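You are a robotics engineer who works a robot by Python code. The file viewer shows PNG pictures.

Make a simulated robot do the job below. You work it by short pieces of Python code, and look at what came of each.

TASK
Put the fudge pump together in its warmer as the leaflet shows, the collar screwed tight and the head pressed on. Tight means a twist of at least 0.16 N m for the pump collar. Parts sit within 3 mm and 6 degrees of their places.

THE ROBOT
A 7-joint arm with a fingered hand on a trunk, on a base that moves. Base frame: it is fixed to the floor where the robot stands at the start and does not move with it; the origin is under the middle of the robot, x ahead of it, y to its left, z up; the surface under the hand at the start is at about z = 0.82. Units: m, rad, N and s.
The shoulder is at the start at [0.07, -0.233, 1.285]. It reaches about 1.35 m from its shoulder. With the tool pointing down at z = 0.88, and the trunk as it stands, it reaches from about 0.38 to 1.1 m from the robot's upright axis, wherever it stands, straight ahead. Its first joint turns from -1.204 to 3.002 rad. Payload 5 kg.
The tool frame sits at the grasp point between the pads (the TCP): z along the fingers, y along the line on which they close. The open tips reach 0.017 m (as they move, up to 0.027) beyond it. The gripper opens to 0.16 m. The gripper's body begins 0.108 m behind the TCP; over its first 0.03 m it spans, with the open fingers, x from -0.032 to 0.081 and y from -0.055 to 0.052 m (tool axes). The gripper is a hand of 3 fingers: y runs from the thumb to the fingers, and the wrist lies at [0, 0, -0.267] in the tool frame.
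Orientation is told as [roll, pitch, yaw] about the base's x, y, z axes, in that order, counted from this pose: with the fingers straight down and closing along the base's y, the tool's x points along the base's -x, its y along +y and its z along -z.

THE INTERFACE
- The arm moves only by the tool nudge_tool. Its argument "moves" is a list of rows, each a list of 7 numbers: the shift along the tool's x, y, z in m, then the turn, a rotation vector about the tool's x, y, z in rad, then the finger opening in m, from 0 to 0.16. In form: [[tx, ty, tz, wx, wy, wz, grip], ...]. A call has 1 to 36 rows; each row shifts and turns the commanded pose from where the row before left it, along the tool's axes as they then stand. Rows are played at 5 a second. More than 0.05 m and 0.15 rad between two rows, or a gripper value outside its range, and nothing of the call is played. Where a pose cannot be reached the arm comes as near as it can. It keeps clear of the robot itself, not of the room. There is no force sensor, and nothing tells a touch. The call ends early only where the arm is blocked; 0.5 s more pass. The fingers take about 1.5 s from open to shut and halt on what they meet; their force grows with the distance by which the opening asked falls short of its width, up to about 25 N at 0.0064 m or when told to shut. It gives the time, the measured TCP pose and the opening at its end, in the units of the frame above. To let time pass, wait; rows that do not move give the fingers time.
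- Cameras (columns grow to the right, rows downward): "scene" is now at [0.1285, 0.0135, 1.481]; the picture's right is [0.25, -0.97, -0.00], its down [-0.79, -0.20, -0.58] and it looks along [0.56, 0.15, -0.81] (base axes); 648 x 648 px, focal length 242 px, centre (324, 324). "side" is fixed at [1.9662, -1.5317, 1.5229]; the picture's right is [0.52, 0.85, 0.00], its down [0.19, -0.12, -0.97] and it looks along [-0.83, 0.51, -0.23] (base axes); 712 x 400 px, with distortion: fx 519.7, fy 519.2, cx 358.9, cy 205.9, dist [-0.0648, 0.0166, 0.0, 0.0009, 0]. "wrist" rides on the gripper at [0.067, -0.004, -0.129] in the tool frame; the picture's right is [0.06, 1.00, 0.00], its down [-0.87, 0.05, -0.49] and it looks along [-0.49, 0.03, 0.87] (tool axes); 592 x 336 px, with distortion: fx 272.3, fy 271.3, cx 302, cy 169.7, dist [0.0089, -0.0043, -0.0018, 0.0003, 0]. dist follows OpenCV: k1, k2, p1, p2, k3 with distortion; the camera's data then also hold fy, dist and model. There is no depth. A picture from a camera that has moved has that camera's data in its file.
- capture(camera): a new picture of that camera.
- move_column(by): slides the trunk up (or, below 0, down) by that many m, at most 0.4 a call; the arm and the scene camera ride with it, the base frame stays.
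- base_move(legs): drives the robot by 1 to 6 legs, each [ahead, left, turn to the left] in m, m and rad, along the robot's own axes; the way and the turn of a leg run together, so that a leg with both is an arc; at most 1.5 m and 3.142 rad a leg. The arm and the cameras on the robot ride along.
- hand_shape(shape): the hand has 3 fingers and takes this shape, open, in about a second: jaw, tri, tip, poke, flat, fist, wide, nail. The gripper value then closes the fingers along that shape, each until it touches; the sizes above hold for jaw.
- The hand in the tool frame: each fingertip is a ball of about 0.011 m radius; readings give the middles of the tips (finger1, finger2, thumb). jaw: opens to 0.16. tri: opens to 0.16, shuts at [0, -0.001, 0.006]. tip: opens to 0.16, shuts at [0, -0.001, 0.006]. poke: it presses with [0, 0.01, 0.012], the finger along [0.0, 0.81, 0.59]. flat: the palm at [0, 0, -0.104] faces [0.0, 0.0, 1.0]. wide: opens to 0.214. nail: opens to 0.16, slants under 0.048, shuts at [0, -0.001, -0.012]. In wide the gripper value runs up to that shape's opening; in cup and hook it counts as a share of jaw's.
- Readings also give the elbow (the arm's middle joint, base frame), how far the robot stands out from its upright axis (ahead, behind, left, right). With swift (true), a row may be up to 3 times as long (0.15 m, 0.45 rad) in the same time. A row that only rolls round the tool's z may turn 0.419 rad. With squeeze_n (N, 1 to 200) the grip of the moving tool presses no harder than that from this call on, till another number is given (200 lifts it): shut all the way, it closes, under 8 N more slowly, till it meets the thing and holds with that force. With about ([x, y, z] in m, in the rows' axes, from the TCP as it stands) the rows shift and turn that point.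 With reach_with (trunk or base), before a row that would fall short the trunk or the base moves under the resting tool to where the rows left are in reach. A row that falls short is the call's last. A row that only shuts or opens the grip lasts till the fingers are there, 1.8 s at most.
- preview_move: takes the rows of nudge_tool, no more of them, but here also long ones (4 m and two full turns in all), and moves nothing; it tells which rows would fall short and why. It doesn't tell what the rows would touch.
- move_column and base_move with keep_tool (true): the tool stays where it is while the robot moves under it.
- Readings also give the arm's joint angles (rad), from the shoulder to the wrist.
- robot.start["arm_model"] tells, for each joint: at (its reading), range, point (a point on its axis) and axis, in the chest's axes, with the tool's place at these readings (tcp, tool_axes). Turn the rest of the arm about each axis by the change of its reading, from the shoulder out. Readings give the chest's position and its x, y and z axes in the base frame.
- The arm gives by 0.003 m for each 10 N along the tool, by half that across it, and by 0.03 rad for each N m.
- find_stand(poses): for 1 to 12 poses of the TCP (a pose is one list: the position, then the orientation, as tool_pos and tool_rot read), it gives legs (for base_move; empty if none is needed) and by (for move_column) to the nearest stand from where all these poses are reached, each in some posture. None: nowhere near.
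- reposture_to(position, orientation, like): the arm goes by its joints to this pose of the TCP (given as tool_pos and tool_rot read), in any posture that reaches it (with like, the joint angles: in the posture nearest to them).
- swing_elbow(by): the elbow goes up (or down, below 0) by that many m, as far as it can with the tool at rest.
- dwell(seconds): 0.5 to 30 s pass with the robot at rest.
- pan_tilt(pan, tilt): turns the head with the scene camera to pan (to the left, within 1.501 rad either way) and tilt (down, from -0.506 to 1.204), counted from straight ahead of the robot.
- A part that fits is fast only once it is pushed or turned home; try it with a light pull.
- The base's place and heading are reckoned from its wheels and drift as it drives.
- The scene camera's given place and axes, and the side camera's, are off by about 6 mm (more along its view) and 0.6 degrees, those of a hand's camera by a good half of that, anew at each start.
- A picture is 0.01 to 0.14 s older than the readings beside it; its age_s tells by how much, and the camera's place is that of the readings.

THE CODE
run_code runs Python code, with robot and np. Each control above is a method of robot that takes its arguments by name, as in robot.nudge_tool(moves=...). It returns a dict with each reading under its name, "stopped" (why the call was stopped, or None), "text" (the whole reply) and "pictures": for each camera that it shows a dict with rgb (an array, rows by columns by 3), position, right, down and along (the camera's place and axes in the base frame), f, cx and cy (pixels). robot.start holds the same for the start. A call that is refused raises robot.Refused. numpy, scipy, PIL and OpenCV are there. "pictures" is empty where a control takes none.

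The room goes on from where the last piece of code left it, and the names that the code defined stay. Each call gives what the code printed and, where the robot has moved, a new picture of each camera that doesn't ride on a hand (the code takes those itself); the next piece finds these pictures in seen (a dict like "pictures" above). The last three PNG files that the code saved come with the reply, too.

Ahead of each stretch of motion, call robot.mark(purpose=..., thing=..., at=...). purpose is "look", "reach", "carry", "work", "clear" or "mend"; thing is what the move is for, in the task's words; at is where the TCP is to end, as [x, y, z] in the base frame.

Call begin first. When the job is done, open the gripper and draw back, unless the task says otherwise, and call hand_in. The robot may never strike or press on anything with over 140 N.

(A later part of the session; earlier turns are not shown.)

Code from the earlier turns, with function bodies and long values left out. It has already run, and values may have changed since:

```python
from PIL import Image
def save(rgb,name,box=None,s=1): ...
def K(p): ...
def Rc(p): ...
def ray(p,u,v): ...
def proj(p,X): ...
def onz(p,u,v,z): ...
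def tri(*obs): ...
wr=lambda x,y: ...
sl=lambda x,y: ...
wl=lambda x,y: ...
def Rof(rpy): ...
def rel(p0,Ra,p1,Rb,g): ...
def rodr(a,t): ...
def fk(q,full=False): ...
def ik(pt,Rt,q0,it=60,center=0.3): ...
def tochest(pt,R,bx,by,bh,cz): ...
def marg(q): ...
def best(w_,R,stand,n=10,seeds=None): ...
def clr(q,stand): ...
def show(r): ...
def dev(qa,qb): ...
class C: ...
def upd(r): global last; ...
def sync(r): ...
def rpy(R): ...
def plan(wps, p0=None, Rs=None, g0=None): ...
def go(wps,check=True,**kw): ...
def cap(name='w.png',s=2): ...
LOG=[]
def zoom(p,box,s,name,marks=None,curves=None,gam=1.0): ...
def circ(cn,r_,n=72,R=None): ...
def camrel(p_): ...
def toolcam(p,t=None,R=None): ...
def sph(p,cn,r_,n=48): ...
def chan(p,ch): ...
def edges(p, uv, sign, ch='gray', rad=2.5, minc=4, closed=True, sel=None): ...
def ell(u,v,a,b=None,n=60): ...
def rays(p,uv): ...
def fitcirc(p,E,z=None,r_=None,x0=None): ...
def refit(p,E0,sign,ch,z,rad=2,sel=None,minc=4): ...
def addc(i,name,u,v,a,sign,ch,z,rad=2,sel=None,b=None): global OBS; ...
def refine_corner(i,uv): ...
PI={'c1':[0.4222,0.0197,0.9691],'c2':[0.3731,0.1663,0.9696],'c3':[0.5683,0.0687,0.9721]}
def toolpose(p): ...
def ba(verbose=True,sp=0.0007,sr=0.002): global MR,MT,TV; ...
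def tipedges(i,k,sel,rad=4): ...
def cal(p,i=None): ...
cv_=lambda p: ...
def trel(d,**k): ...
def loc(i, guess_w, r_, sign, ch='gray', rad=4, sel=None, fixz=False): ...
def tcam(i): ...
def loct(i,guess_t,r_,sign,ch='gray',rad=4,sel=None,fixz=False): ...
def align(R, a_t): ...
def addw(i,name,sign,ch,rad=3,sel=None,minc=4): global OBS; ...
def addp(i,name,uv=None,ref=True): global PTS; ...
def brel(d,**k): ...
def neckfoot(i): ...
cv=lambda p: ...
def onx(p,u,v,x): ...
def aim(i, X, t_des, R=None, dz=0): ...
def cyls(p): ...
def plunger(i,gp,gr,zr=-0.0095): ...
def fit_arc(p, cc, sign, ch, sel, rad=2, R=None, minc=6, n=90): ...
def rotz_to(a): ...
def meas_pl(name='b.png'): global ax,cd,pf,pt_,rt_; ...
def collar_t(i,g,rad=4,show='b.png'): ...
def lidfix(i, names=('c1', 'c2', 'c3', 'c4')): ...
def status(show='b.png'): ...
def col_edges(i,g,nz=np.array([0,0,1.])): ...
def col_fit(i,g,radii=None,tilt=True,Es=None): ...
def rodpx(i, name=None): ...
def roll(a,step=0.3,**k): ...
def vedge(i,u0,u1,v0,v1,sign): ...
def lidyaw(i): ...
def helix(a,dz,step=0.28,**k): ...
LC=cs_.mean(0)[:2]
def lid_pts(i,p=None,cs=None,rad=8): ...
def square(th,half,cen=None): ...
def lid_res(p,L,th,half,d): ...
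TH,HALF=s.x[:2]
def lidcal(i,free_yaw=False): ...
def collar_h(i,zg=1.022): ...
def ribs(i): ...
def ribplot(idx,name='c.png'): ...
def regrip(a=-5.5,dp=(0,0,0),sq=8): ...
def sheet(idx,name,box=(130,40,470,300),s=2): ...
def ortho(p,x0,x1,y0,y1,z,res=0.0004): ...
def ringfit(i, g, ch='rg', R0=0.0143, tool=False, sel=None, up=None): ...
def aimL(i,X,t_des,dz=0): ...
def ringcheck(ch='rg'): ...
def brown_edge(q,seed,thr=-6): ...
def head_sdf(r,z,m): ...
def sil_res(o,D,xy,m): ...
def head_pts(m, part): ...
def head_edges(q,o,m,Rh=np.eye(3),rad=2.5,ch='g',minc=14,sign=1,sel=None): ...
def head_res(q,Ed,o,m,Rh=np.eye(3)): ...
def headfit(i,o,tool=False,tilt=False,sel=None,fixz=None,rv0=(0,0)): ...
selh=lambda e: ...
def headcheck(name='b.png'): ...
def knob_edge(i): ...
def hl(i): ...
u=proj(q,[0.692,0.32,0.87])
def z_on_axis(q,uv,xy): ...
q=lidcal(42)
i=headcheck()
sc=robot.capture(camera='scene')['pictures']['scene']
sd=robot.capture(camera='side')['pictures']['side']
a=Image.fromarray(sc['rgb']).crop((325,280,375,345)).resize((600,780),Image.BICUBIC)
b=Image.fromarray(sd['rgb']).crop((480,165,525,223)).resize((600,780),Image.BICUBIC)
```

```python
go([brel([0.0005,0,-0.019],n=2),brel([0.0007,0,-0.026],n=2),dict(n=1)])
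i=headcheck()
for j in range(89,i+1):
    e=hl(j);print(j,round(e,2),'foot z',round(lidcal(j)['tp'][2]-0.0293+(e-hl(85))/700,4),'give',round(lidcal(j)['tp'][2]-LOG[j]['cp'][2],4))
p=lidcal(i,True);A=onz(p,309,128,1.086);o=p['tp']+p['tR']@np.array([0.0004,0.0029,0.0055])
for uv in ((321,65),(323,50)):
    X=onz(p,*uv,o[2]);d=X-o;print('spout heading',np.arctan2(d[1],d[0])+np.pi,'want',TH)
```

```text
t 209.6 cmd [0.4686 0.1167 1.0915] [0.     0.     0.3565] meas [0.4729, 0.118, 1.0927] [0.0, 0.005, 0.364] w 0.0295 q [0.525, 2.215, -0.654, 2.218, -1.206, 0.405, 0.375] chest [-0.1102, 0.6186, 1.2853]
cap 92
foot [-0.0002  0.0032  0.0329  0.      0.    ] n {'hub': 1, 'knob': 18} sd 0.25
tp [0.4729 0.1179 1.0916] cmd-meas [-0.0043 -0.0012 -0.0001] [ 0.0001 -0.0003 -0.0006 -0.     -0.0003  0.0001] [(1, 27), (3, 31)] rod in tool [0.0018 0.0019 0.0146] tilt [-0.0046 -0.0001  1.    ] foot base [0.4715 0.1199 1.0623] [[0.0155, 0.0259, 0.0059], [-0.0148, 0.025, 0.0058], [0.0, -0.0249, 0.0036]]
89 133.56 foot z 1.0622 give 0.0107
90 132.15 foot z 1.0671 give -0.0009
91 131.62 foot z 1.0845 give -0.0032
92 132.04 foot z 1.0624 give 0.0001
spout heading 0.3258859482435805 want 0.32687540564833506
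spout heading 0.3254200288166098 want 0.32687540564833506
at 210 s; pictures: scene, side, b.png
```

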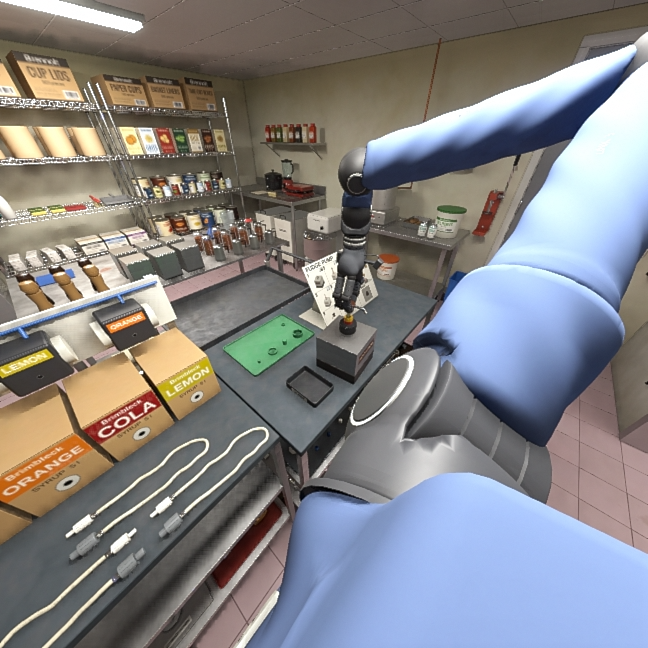

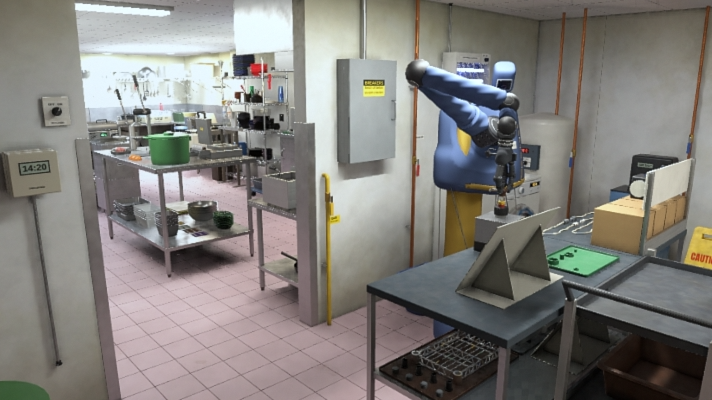

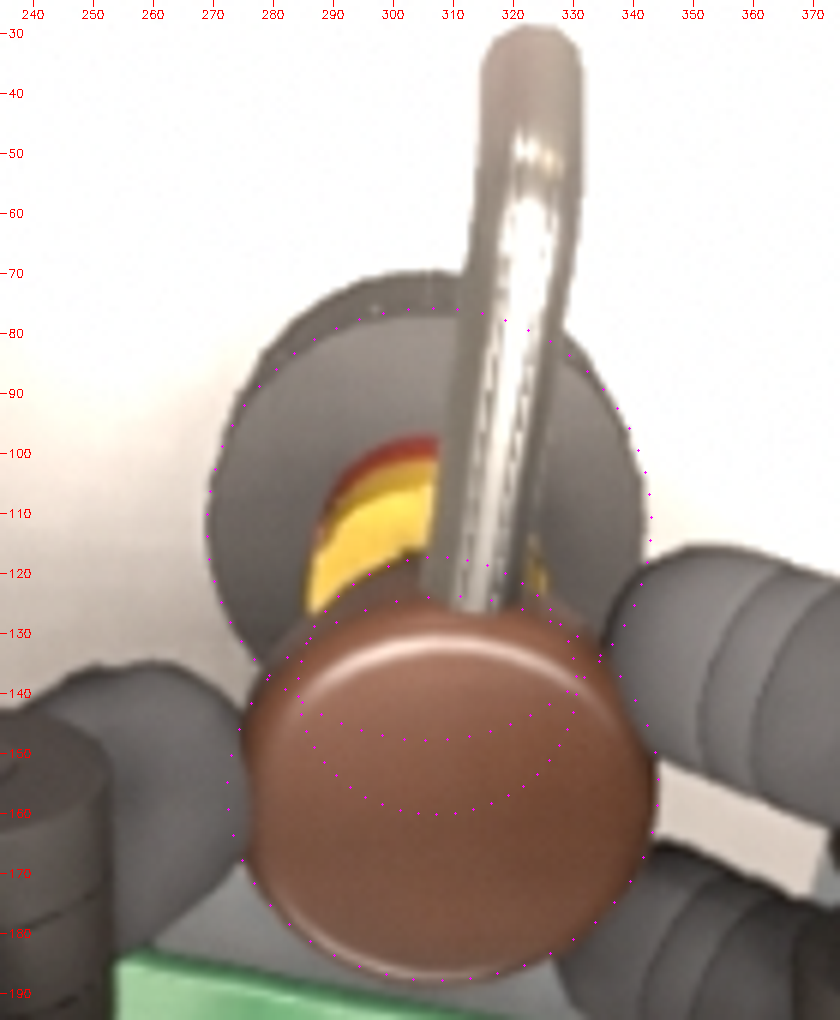

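```python
go([brel([-0.0012,-0.001,-0.0005],n=1),dict(g=0.06,n=1)])
robot.mark(purpose='clear',thing='pump head',at=[0.475,0.15,1.21])
w1=brel([0,0,0.035],n=1);w1['g']=0.07
w2=brel([0.003,0.012,0.075],n=1);w2['g']=0.085
w3=brel([0.006,0.032,0.118],n=2);w3['g']=0.10
go([w1,w2,w3,dict(n=1)])
cap('w.png');i=len(LOG)-1;p=lidcal(i,True);print(p['tp'],p['d'],p['nl'])
xh,cur,Ed=headfit(i,[LC[0],LC[1],1.0622],fixz=1.0622,sel=None)
o=np.array([LC[0],LC[1],1.0622]);u=proj(p,o)
sp_=np.array([o+[-np.cos(TH)*r_,-np.sin(TH)*r_,0.0238] for r_ in np.arange(0.02,0.058,0.003)])
zoom(p,(int(u[0]-55),int(u[1]-85),int(u[0]+55),int(u[1]+45)),7,'b.png',curves=[proj(p,circ(o+[0,0,0.0256],0.0198,50)),proj(p,sp_),proj(p,circ([LC[0],LC[1],1.0143],0.029,60))],gam=0.9)
sc=robot.capture(camera='scene')['pictures']['scene'];sd=robot.capture(camera='side')['pictures']['side']
a=Image.fromarray(sc['rgb']).crop((310,285,390,389)).resize((600,780),Image.BICUBIC);b=Image.fromarray(sd['rgb']).crop((480,170,525,228)).resize((600,780),Image.BICUBIC)
Image.fromarray(np.hstack([a,b])).save('a.png')
```

```text
t 213.0 cmd [0.4674 0.1157 1.091 ] [0.     0.     0.3565] meas [0.4721, 0.1174, 1.0897] [0.0, 0.005, 0.364] w 0.0594 q [0.529, 2.215, -0.661, 2.22, -1.204, 0.403, 0.375] chest [-0.1099, 0.6184, 1.2853]
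t 214.5 cmd [0.4734 0.1477 1.209 ] [0.     0.     0.3565] meas [0.4791, 0.15, 1.2072] [0.0, 0.005, 0.364] w 0.0985 q [0.463, 2.318, -0.417, 2.178, -1.292, 0.613, 0.384] chest [-0.1087, 0.6203, 1.2838]
cap 93
[0.4786 0.1508 1.2069] [ 0.0001  0.     -0.0005  0.0002 -0.0002  0.0002] [(1, 38), (2, 40), (3, 34)]
foot [ 0.4706  0.1188  1.0622 -0.      0.    ] n {'hub': 0, 'knob': 67} sd 0.37
at 214 s; pictures: scene, side, w.png, b.png, a.png
```

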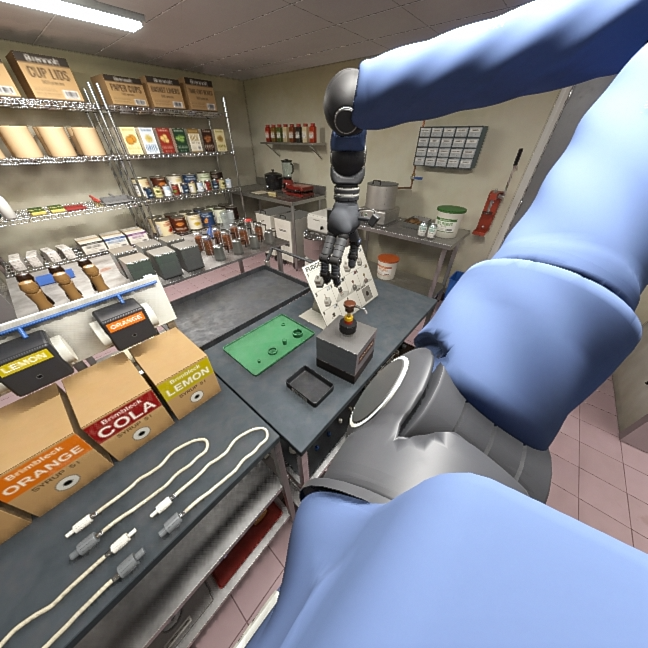

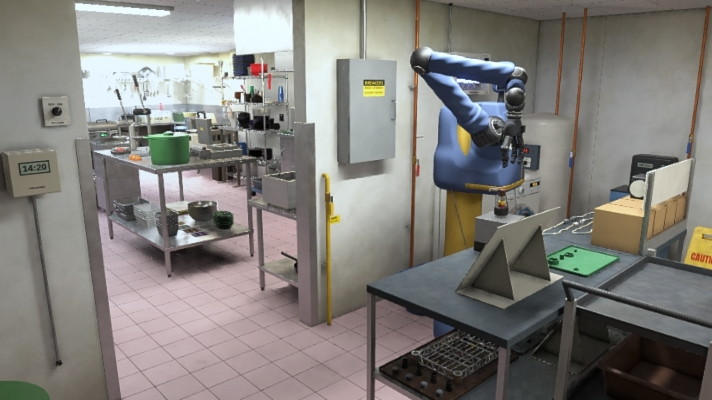

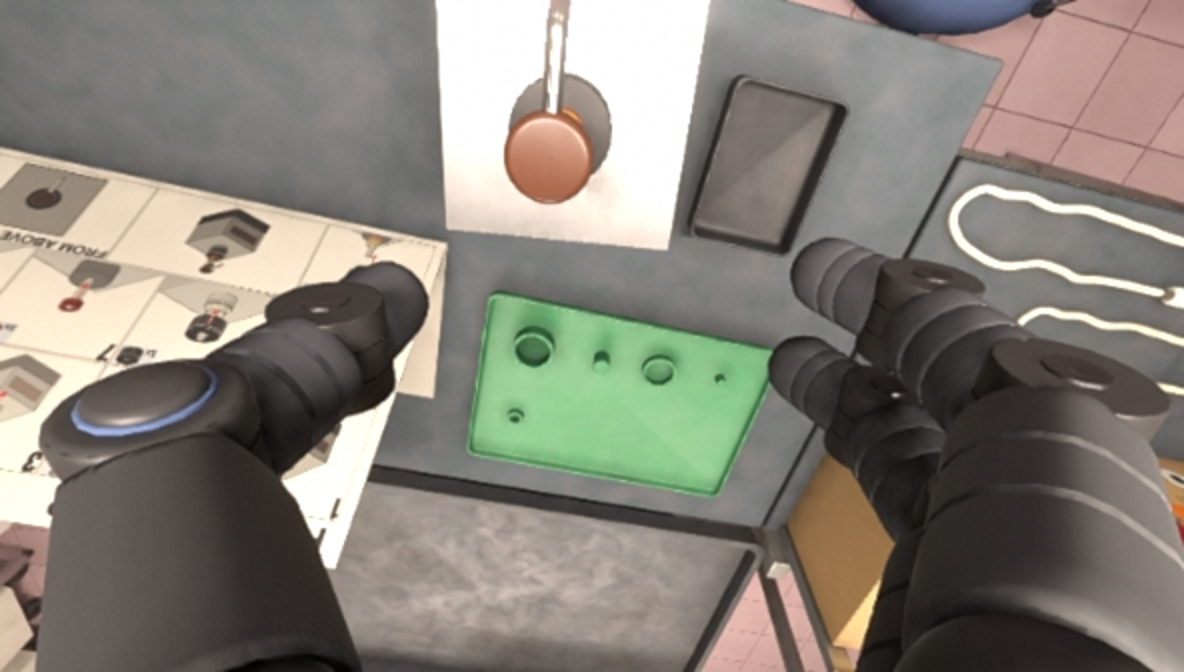

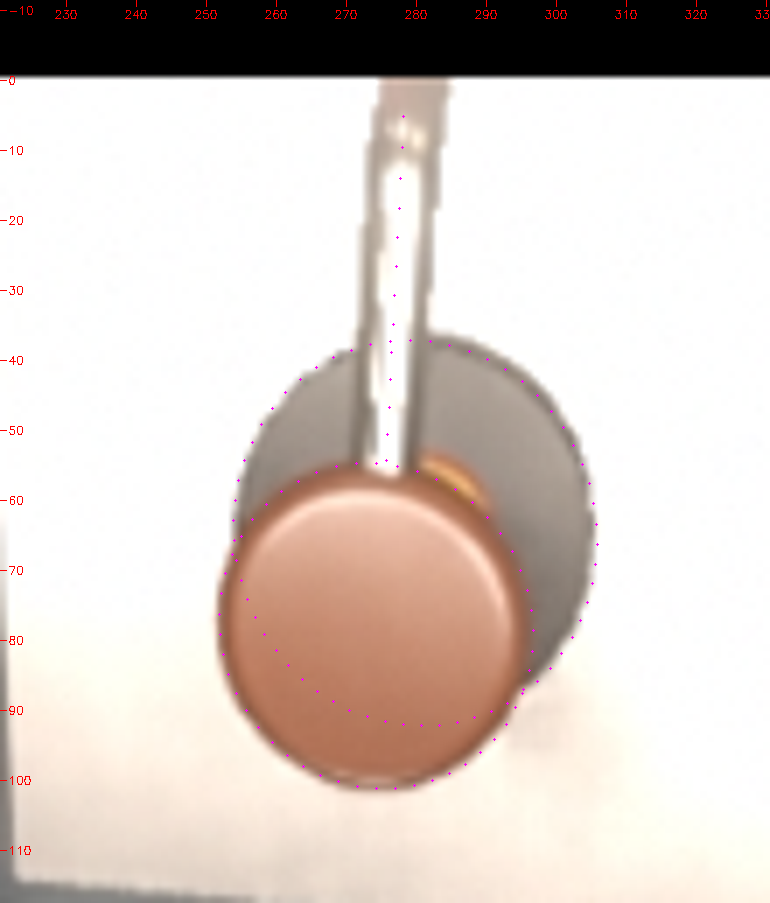

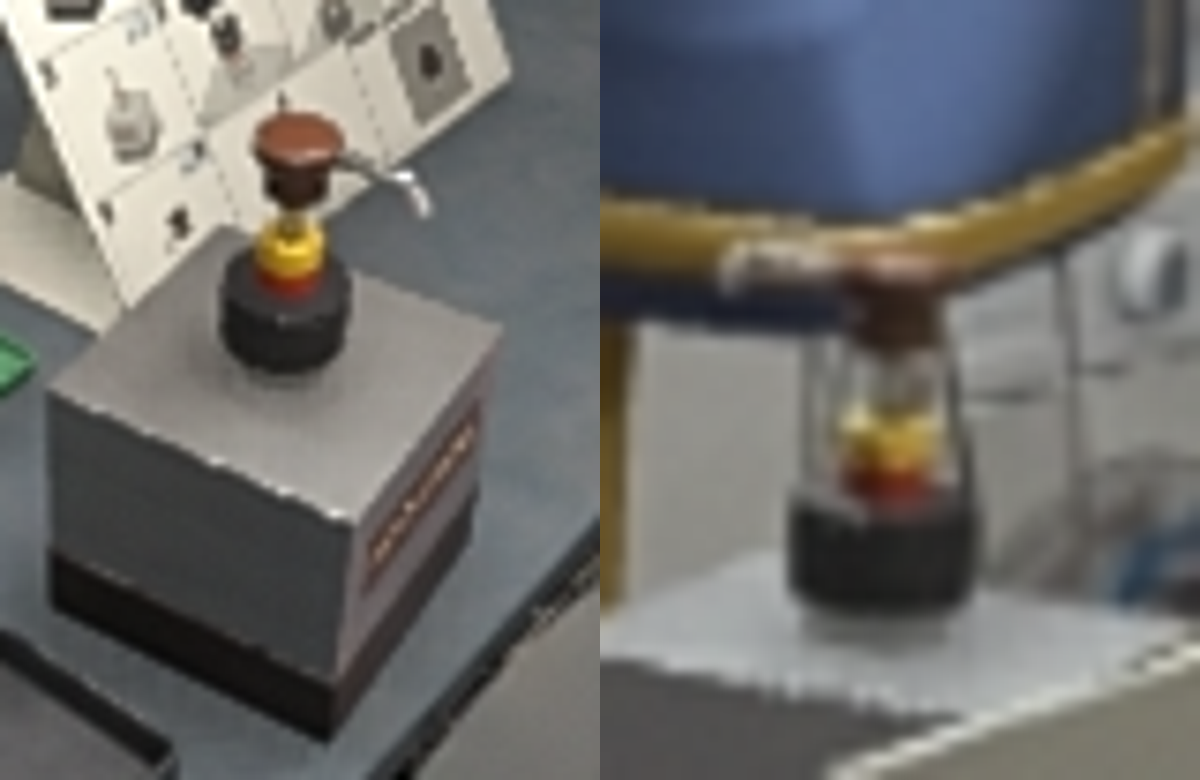

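Request:
hand_in()

```text
Handed in.
```

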